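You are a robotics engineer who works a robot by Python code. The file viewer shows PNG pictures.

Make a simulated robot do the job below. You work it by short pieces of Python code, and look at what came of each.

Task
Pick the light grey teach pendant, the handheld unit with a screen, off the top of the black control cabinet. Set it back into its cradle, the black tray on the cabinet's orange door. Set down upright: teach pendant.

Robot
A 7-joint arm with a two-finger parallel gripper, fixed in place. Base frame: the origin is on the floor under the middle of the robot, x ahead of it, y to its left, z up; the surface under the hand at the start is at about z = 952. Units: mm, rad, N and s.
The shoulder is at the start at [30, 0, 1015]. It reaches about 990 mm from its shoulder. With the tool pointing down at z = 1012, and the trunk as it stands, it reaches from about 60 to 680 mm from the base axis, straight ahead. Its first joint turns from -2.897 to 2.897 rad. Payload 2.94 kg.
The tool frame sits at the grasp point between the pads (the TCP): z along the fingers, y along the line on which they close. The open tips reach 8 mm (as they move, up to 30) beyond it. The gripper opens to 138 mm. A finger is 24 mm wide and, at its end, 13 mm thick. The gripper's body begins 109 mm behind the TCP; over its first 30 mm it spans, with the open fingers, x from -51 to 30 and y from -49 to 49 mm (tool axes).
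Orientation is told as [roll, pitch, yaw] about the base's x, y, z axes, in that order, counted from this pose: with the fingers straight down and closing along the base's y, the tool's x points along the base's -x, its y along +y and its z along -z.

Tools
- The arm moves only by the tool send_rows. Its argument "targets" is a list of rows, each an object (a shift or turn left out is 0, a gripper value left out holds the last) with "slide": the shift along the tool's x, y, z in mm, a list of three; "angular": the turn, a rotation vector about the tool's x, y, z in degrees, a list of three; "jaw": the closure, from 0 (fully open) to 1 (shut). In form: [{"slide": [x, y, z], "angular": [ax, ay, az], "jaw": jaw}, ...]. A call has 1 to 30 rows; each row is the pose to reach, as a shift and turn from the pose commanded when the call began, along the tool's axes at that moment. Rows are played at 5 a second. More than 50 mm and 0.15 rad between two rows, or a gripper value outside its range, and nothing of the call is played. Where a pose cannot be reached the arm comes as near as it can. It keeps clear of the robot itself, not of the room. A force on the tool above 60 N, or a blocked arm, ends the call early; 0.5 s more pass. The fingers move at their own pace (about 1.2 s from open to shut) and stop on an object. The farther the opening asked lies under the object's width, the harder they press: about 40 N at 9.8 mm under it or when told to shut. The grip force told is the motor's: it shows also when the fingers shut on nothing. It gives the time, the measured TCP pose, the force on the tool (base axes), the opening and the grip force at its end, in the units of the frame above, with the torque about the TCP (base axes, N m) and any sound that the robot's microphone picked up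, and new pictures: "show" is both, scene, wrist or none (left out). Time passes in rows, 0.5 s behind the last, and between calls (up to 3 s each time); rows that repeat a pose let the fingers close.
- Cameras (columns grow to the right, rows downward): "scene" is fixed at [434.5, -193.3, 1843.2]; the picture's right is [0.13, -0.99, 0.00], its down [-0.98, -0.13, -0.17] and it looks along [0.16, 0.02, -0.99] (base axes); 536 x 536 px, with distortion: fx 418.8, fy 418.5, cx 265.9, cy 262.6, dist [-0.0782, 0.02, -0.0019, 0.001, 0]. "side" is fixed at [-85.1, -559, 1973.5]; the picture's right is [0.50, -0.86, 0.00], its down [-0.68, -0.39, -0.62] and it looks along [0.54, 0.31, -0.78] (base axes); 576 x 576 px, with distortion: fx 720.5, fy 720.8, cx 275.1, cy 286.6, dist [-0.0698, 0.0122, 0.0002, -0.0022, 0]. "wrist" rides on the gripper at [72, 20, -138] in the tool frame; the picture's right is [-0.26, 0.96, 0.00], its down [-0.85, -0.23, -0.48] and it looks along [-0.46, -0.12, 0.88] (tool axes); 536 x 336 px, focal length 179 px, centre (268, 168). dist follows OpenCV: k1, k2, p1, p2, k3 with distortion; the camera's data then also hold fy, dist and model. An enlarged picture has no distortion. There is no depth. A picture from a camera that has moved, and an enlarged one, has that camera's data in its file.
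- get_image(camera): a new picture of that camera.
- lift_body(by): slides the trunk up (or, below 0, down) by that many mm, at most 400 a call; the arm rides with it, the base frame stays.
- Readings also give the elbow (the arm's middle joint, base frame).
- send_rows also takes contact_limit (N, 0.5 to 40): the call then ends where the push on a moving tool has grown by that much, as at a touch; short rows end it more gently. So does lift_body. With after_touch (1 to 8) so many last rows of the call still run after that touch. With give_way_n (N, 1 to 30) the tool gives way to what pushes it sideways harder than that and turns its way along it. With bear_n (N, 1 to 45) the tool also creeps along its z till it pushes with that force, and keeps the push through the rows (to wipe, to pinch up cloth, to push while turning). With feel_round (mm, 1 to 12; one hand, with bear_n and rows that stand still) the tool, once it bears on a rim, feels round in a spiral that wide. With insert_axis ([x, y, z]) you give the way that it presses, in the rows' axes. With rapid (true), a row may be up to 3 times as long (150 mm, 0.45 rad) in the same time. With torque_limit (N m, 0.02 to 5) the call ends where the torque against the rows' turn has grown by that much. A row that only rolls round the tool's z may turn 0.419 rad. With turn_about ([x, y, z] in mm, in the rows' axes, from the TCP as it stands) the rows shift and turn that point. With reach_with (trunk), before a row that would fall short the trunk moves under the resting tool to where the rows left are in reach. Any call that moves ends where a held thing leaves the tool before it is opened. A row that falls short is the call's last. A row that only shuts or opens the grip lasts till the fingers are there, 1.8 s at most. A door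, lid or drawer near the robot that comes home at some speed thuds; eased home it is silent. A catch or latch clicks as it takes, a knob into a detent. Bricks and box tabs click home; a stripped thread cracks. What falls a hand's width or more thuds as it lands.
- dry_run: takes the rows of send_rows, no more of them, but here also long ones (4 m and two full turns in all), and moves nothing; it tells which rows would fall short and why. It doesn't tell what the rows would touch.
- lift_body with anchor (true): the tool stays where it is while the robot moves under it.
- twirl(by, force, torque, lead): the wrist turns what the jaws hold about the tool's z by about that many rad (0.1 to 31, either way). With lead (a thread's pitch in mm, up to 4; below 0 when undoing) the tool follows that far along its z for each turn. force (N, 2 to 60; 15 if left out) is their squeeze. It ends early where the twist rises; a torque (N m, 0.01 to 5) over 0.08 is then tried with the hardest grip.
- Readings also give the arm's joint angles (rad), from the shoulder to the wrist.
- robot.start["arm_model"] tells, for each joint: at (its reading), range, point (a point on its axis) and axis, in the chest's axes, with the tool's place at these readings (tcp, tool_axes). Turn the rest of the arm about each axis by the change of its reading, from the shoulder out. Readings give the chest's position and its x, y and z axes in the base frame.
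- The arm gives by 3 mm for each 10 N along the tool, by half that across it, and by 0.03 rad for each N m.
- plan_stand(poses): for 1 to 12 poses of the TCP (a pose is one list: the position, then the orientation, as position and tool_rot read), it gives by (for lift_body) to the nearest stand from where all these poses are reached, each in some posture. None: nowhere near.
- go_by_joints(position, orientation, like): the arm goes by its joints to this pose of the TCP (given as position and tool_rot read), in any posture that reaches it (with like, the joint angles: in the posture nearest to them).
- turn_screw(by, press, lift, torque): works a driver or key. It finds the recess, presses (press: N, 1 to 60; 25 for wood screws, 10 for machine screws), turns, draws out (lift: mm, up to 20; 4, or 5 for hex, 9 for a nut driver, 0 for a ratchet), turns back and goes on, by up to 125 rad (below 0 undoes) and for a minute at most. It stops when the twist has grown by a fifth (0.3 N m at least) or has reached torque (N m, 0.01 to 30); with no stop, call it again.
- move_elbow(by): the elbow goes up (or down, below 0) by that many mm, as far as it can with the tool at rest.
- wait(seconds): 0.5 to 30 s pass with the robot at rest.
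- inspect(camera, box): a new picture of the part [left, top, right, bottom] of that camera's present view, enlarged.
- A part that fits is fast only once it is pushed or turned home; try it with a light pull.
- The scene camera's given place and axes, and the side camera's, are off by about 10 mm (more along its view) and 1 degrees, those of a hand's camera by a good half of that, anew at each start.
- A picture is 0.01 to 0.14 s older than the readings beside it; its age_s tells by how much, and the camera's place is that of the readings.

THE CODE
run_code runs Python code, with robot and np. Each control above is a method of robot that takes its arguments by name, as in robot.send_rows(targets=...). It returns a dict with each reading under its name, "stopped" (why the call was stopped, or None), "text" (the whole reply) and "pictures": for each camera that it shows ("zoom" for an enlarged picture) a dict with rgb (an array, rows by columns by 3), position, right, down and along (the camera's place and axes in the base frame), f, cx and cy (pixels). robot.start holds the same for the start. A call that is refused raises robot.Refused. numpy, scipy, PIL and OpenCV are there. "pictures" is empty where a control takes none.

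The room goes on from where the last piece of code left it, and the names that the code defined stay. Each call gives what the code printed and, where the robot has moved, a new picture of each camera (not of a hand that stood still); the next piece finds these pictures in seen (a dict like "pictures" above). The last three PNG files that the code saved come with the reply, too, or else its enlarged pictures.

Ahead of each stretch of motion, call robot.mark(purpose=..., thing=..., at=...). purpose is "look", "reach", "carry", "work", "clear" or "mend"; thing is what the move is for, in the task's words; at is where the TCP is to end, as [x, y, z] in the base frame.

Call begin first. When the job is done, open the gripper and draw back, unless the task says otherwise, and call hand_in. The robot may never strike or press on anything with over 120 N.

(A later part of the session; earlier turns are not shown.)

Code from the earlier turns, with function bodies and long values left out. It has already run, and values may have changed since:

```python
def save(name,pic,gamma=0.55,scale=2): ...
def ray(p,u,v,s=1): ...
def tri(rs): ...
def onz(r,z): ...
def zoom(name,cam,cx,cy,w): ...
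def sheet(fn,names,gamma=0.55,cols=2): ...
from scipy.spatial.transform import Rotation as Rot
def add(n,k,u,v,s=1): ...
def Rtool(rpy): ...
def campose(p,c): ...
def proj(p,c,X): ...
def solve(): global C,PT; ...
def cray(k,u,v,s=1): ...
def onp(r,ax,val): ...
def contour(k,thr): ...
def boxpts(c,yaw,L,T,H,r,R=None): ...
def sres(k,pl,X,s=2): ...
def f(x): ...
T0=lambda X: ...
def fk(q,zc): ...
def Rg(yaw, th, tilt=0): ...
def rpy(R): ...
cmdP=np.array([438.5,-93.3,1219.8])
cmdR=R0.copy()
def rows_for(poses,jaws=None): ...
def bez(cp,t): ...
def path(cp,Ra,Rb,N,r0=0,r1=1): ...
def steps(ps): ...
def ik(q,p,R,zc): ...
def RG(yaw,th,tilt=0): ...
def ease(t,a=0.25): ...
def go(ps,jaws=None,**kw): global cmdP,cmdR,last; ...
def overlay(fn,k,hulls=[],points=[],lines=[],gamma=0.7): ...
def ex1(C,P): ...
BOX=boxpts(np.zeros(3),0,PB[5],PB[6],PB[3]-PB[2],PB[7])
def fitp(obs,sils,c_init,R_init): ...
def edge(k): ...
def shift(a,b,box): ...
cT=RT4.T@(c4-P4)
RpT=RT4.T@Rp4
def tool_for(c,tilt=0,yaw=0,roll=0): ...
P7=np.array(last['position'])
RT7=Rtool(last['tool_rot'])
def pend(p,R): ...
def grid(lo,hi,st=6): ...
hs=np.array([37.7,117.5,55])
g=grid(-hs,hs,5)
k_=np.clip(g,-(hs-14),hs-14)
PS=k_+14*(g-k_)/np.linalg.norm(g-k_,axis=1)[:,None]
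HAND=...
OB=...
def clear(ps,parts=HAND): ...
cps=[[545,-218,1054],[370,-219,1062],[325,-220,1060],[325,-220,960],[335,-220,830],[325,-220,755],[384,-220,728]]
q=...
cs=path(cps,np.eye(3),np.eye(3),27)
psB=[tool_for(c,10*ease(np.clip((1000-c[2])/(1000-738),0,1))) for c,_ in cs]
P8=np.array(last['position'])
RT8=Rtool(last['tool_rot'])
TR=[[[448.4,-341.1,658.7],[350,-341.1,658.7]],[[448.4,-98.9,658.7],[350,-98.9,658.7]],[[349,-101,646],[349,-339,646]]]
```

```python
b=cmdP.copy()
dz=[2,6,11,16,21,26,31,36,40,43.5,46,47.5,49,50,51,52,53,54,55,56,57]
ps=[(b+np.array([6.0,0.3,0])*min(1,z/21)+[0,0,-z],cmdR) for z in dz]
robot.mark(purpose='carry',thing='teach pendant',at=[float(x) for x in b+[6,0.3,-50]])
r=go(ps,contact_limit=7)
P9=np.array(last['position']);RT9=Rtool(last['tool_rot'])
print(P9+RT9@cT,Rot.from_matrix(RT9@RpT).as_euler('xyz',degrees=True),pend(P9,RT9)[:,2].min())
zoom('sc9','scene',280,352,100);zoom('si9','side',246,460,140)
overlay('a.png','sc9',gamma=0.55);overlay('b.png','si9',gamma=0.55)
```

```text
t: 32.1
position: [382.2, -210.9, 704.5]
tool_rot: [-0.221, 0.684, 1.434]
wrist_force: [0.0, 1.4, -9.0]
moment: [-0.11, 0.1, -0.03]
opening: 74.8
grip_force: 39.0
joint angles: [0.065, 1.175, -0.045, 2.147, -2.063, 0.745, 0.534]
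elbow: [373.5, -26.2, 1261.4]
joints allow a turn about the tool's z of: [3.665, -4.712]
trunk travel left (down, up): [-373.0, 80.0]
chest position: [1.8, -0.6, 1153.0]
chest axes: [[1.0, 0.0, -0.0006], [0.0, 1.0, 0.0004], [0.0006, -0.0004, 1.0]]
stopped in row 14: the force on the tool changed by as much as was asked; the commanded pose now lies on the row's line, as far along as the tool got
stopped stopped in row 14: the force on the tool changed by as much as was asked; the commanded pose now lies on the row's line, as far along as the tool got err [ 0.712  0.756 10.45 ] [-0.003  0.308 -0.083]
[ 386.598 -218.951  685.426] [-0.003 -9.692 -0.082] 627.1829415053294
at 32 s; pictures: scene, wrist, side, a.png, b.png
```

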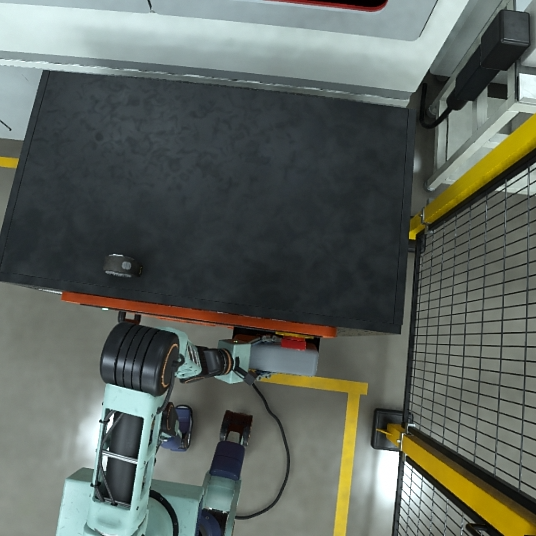

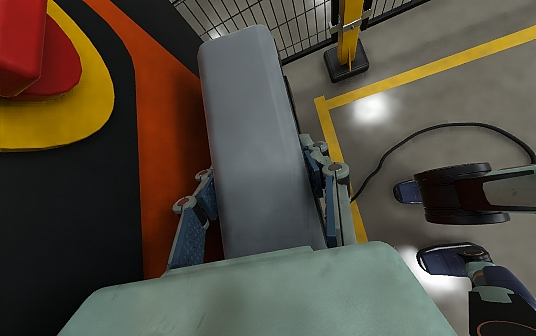

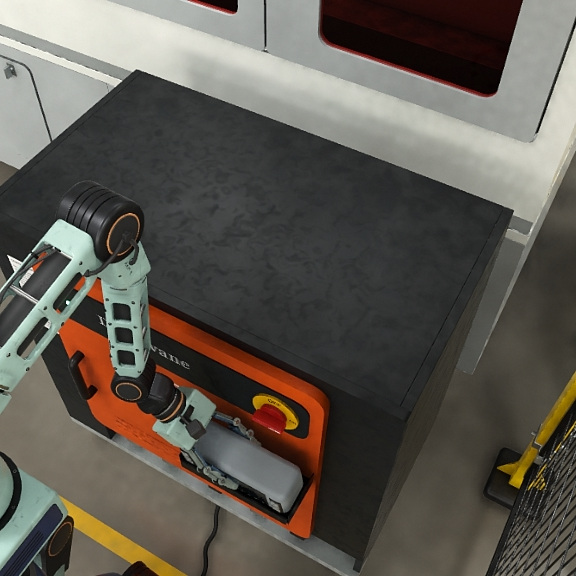

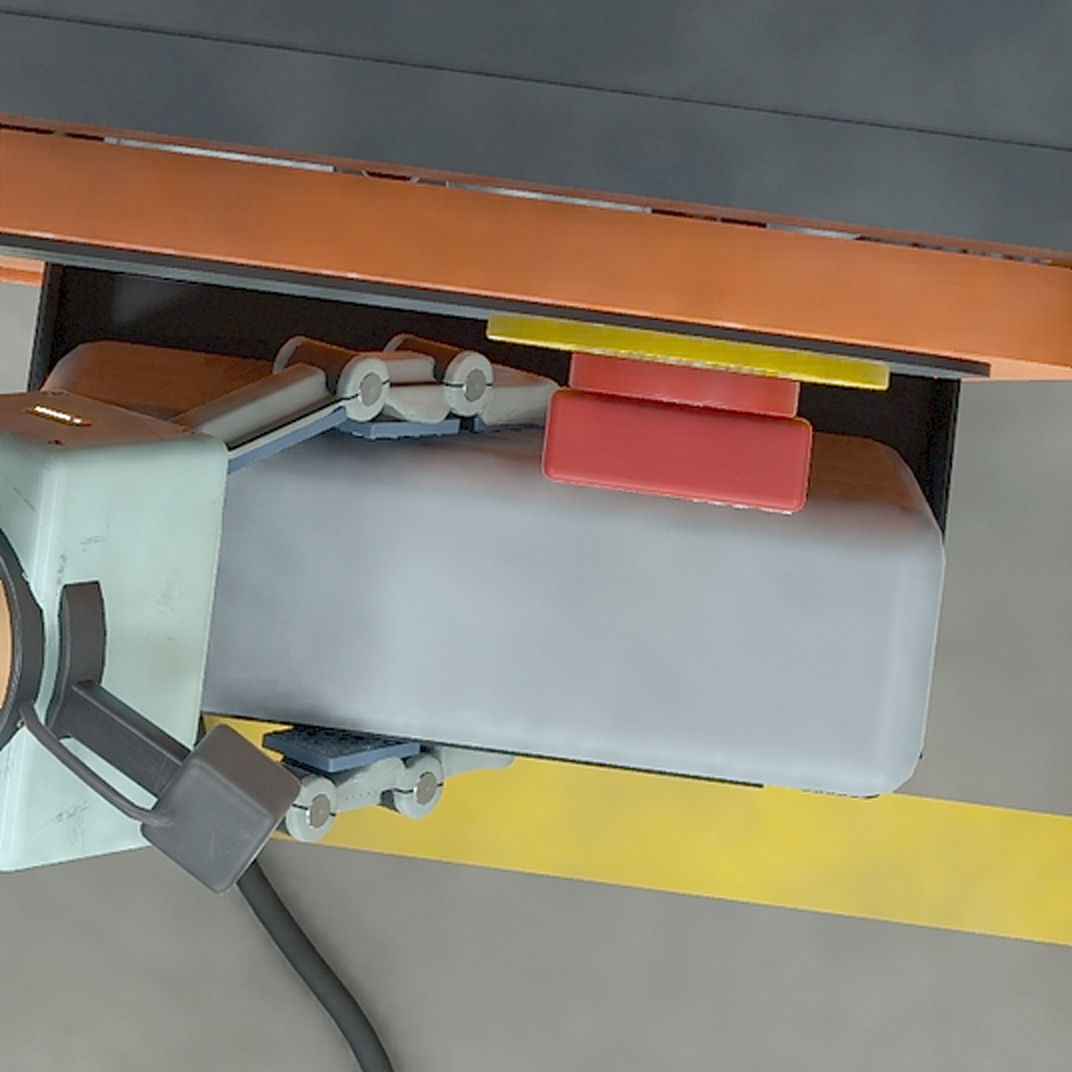

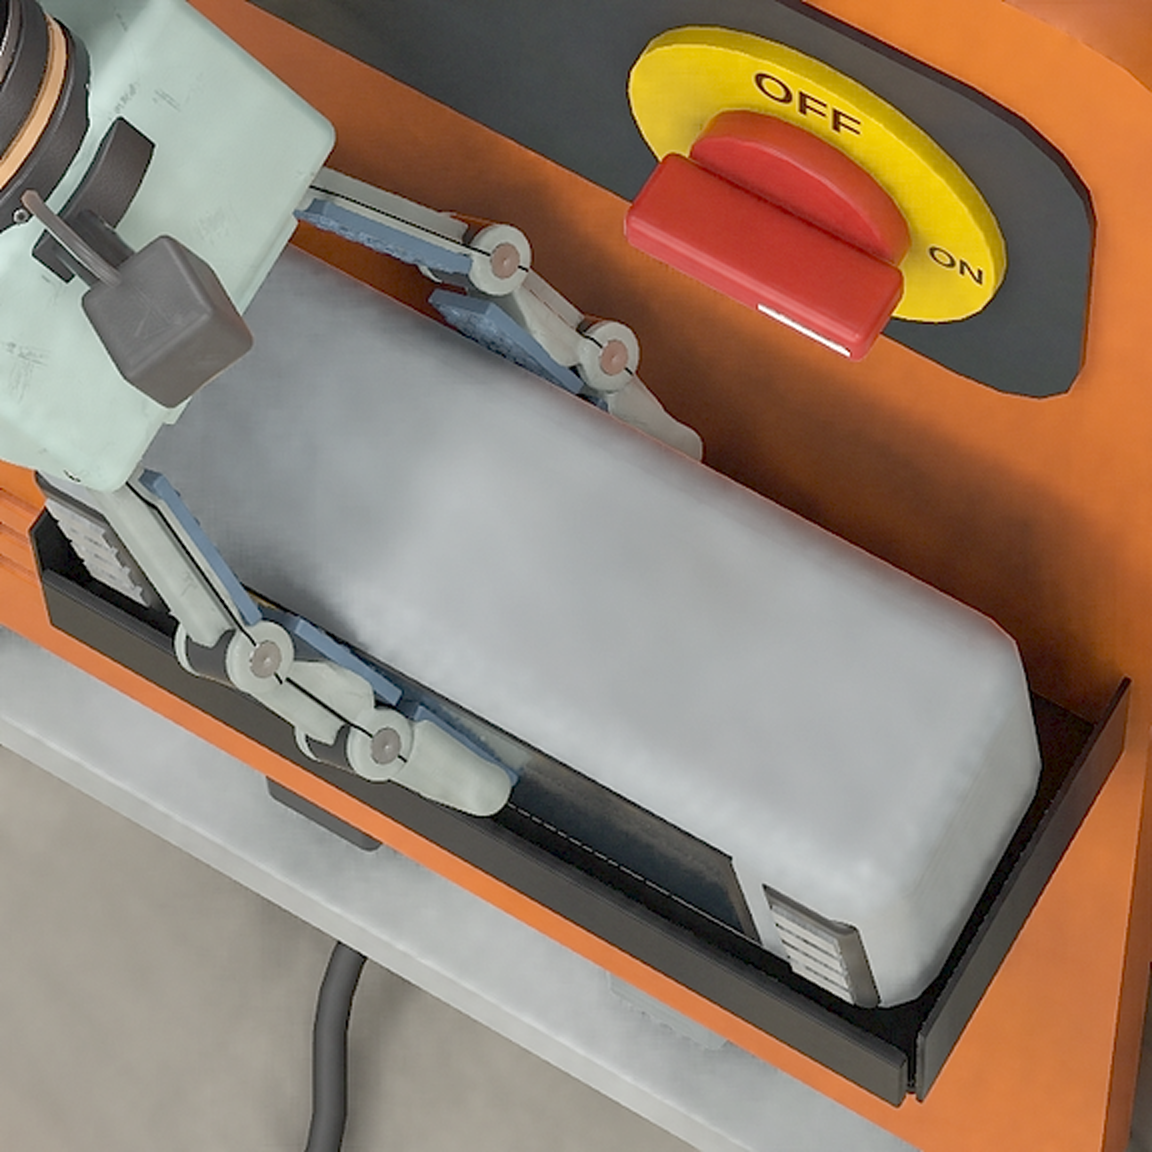

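```python
print('hinge outer',onp(cray('sc9',408,335,2),2,710),onp(cray('sc9',300,337,2),2,740))
cmdP=np.array([ps[-1][0][0],ps[-1][0][1],P9[2]]);cmdR=ps[-1][1]
ps2=[(cmdP+[-0.3*i,-0.1*i,-z],cmdR) for i,z in enumerate([0.9,1.8,2.5],1)]
r=go(ps2)
P10=np.array(last['position']);RT10=Rtool(last['tool_rot'])
print(P10+RT10@cT,Rot.from_matrix(RT10@RpT).as_euler('xyz',degrees=True),pend(P10,RT10)[:,2].min())
zoom('sc10','scene',280,352,100);overlay('a.png','sc10',gamma=0.55,lines=[[[448.4,-150,710],[448.4,-220,710]]])
```

```text
hinge outer [ 440.7 -195.9  710. ] [ 436.4 -169.2  740. ]
t: 33.0
position: [380.5, -210.9, 704.2]
tool_rot: [-0.224, 0.687, 1.433]
wrist_force: [2.0, 0.0, -0.2]
moment: [-0.09, 0.18, -0.04]
opening: 74.8
grip_force: 39.2
joint angles: [0.066, 1.176, -0.045, 2.145, -2.066, 0.747, 0.536]
elbow: [376.0, -23.3, 1259.6]
joints allow a turn about the tool's z of: [3.665, -4.712]
trunk travel left (down, up): [-373.0, 80.0]
chest position: [1.5, -0.4, 1153.2]
chest axes: [[1.0, 0.0, -0.0002], [0.0, 1.0, 0.0001], [0.0002, -0.0001, 1.0]]
stopped None err [-0.088  1.056  2.2  ] [-0.191  0.2   -0.032]
[ 384.941 -219.01   685.161] [-0.194 -9.8    0.001] 626.5463391317862
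at 33 s; pictures: scene, wrist, side, a.png
```

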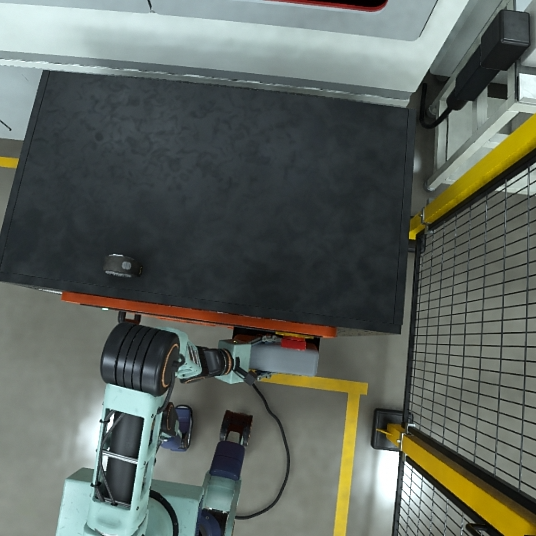

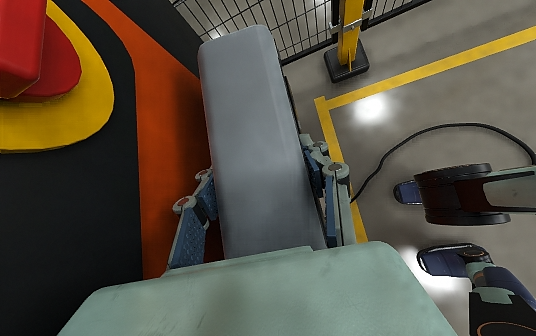

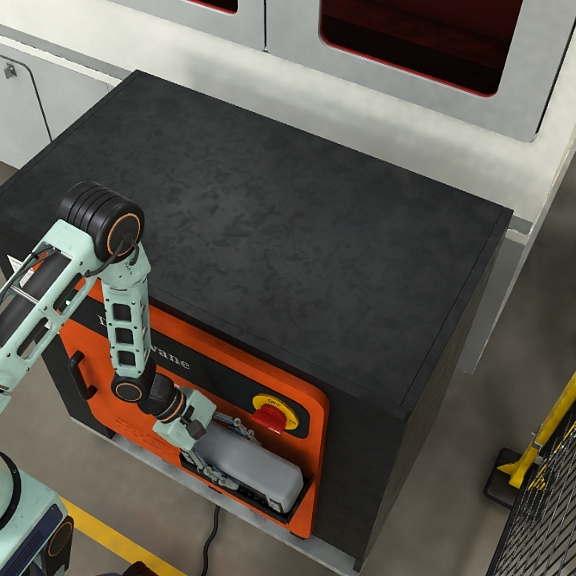

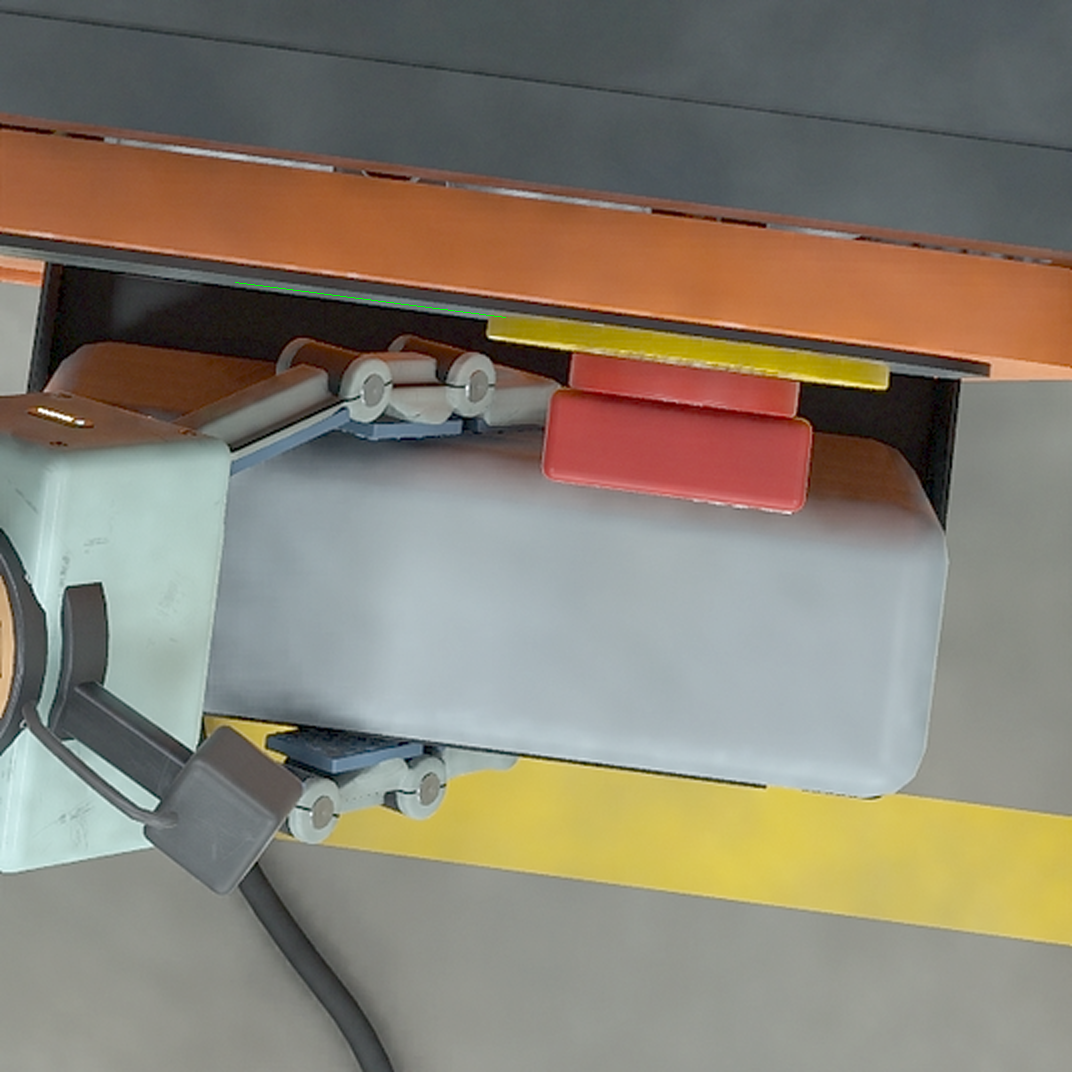

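```python
b=cmdP.copy();ax=np.array([0,0.62,0.785])
sd=[0,0,2,6,12,20,29,38,47,56,65,74,83,92]
ps=[(b+ax*s_,cmdR) for s_ in sd];e0=ps[-1][0]
end=np.array([335,-105,850.])
cp=[e0,e0+ax*35,end]
ps+=[(bez(cp,t),cmdR) for t in(0.15,0.32,0.5,0.67,0.82,0.93,0.985,1)]
jaws=[0.42,0.39]+[0.39]*(len(sd)-2)+[0.39,0.39,0.39,0.39,0.3,0.15,0.0,0.0]
d=robot.dry_run(targets=rows_for(ps))['text'];print(d)
if d.startswith('every'):
    robot.mark(purpose='clear',thing='teach pendant',at=[float(x) for x in end])
    r=go(ps,jaws)
    zoom('sc11','scene',280,352,100);zoom('si11','side',246,460,140);zoom('w11','wrist',250,130,300)
    overlay('a.png','sc11',gamma=0.55);overlay('b.png','si11',gamma=0.55);overlay('c.png','w11',gamma=0.6)
```

```text
every row is in reach
t: 38.6
position: [334.5, -104.2, 849.4]
tool_rot: [-0.23, 0.68, 1.43]
wrist_force: [-0.5, 0.2, 0.5]
moment: [-0.03, 0.0, -0.01]
opening: 138.1
grip_force: 0.1
joint angles: [-0.141, 0.7, 0.113, 2.492, -1.607, 0.784, 0.344]
elbow: [285.2, 43.1, 1406.5]
joints allow a turn about the tool's z of: [2.618, -3.316]
trunk travel left (down, up): [-373.0, 80.0]
chest position: [1.4, -0.3, 1153.1]
chest axes: [[1.0, 0.0, -0.0001], [0.0, 1.0, 0.0], [0.0001, 0.0, 1.0]]
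stopped None err [-0.5  0.8 -0.6] [ 0.169 -0.12   0.013]
at 39 s; pictures: scene, wrist, side, a.png, b.png, c.png
```

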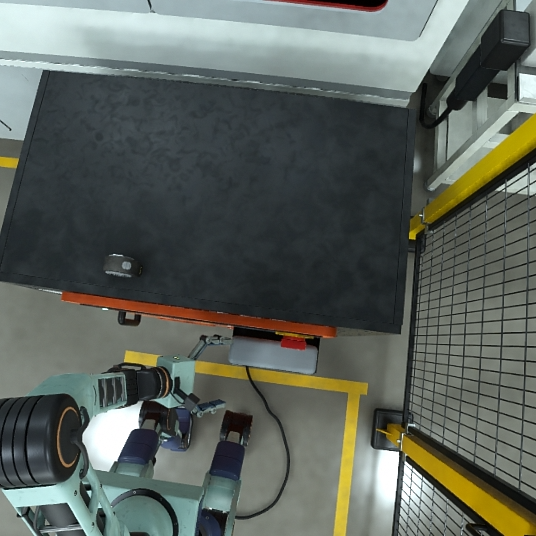

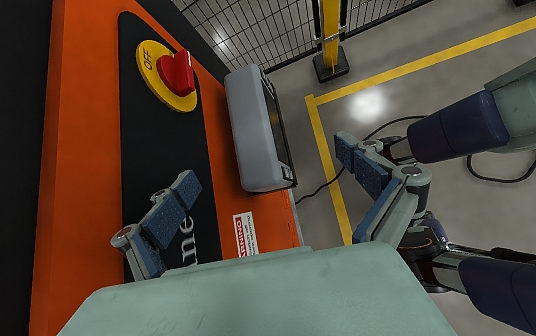

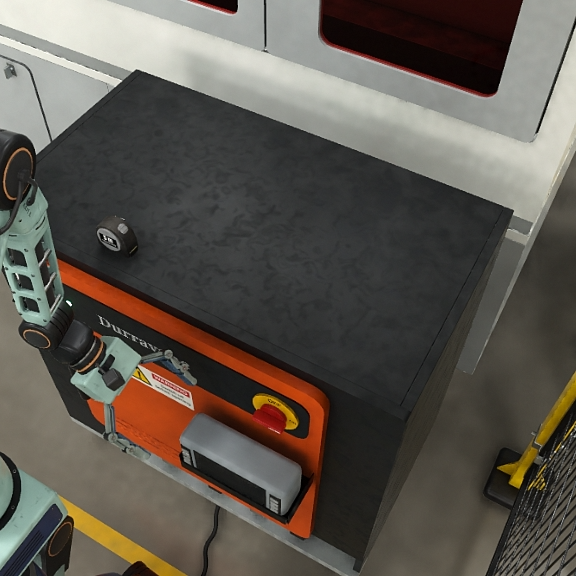

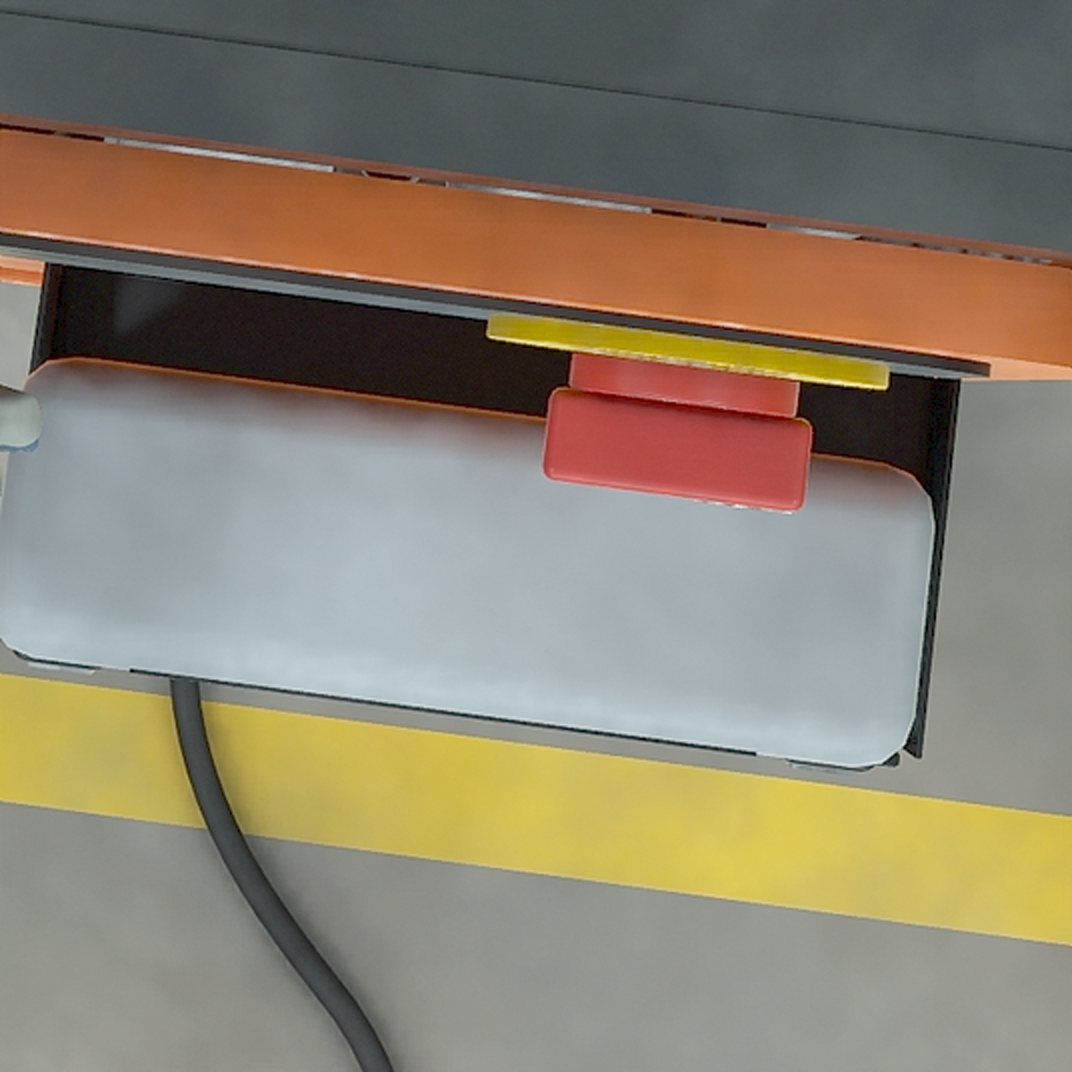

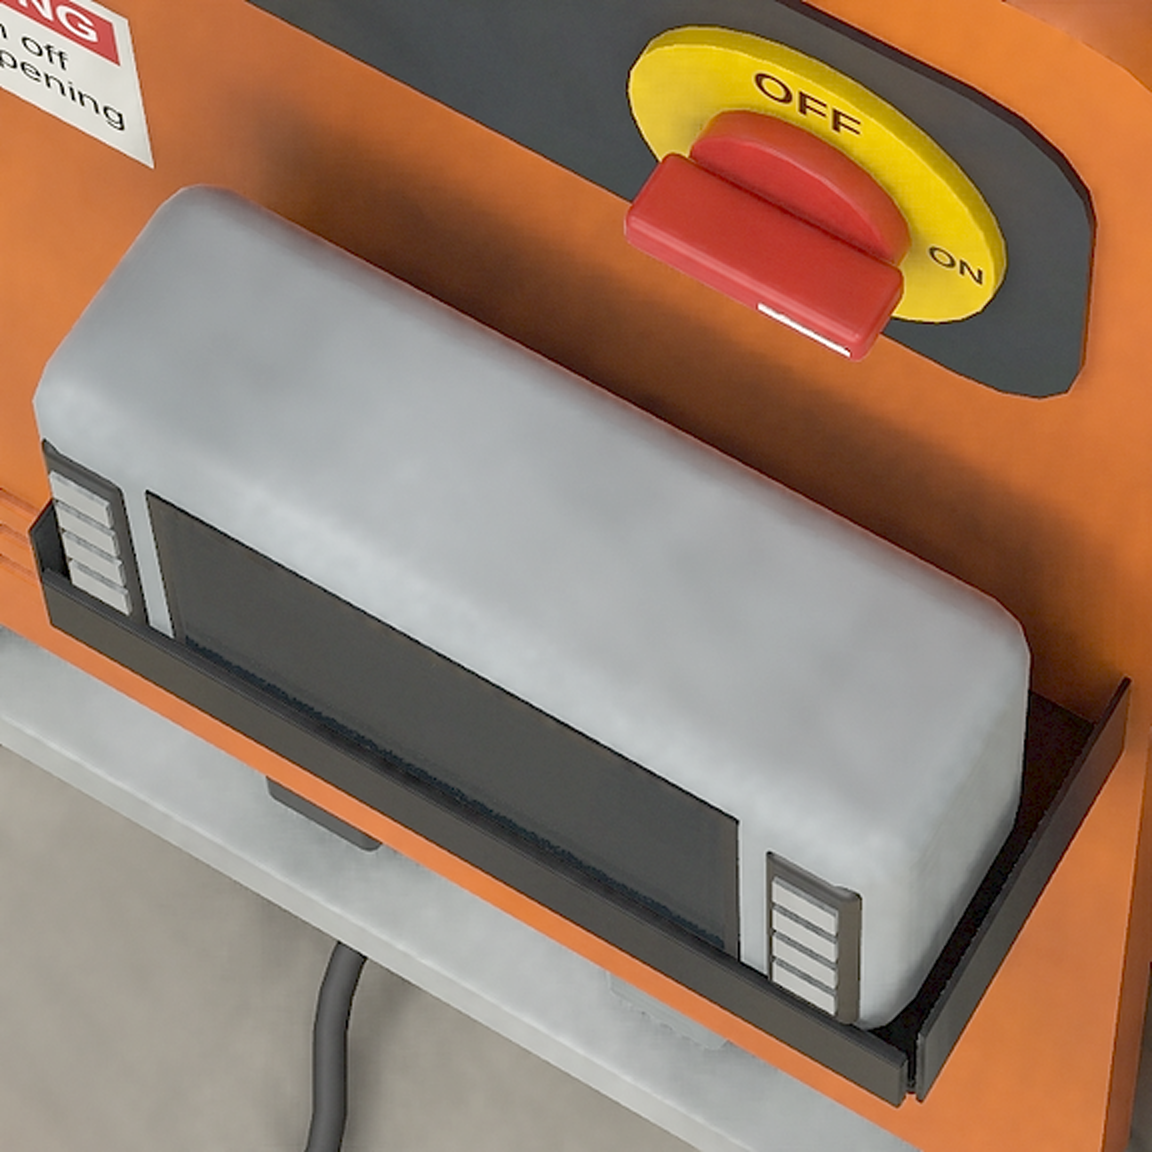

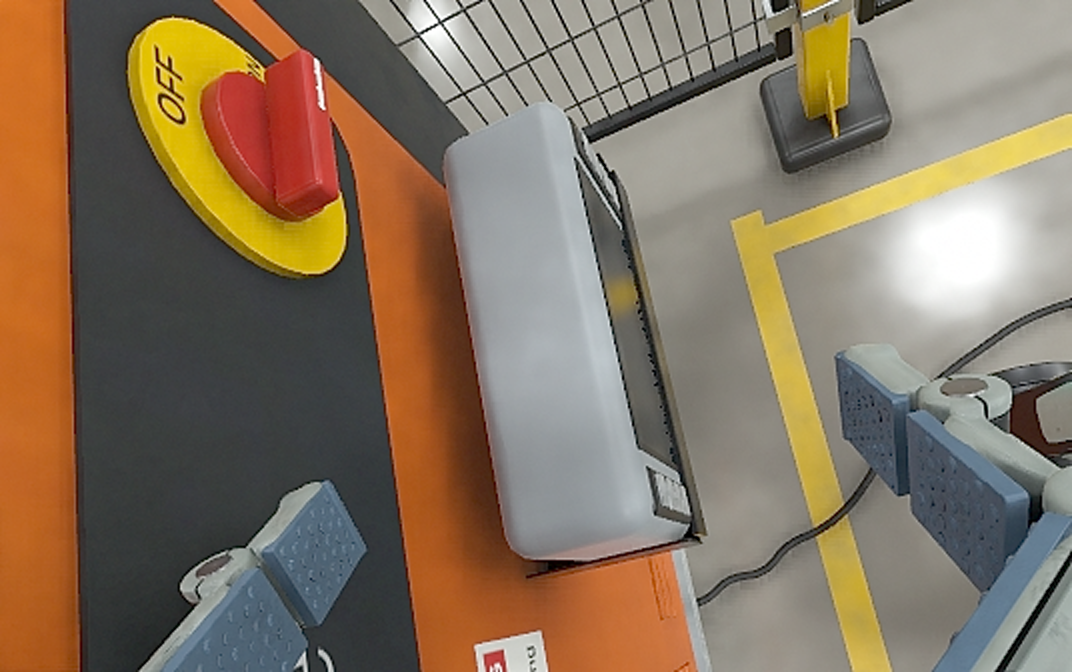

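```python
cf,Rf=fitp([('si11','TL',(146,490)),('si11','TR',(739,821)),('sc11','TL',(131,670)),('sc11','TR',(756,753))],
 {'si11':[(400,280),(700,440),(900,547),(100,295),(1026,730),(965,920),(40,430)],'sc11':[(200,372),(450,404),(850,457),(925,620)]},np.array([392,-219,680.]),np.eye(3))
```

```text
res [ 1.4  0.5  0.  -0.2 -0.  -1.1  0.2  0.6 -0.3 -0.1  0.3  0.4  0.1 -0.6  1.   0.1 -0.4 -0.1  0.2]
centre [ 386.3 -216.7  678.7] xyz deg [-0.48  0.95 -0.07]
at 39 s; pictures: none, as the robot has not moved
```

Request:
hand_in()

```text
Handed in.
```

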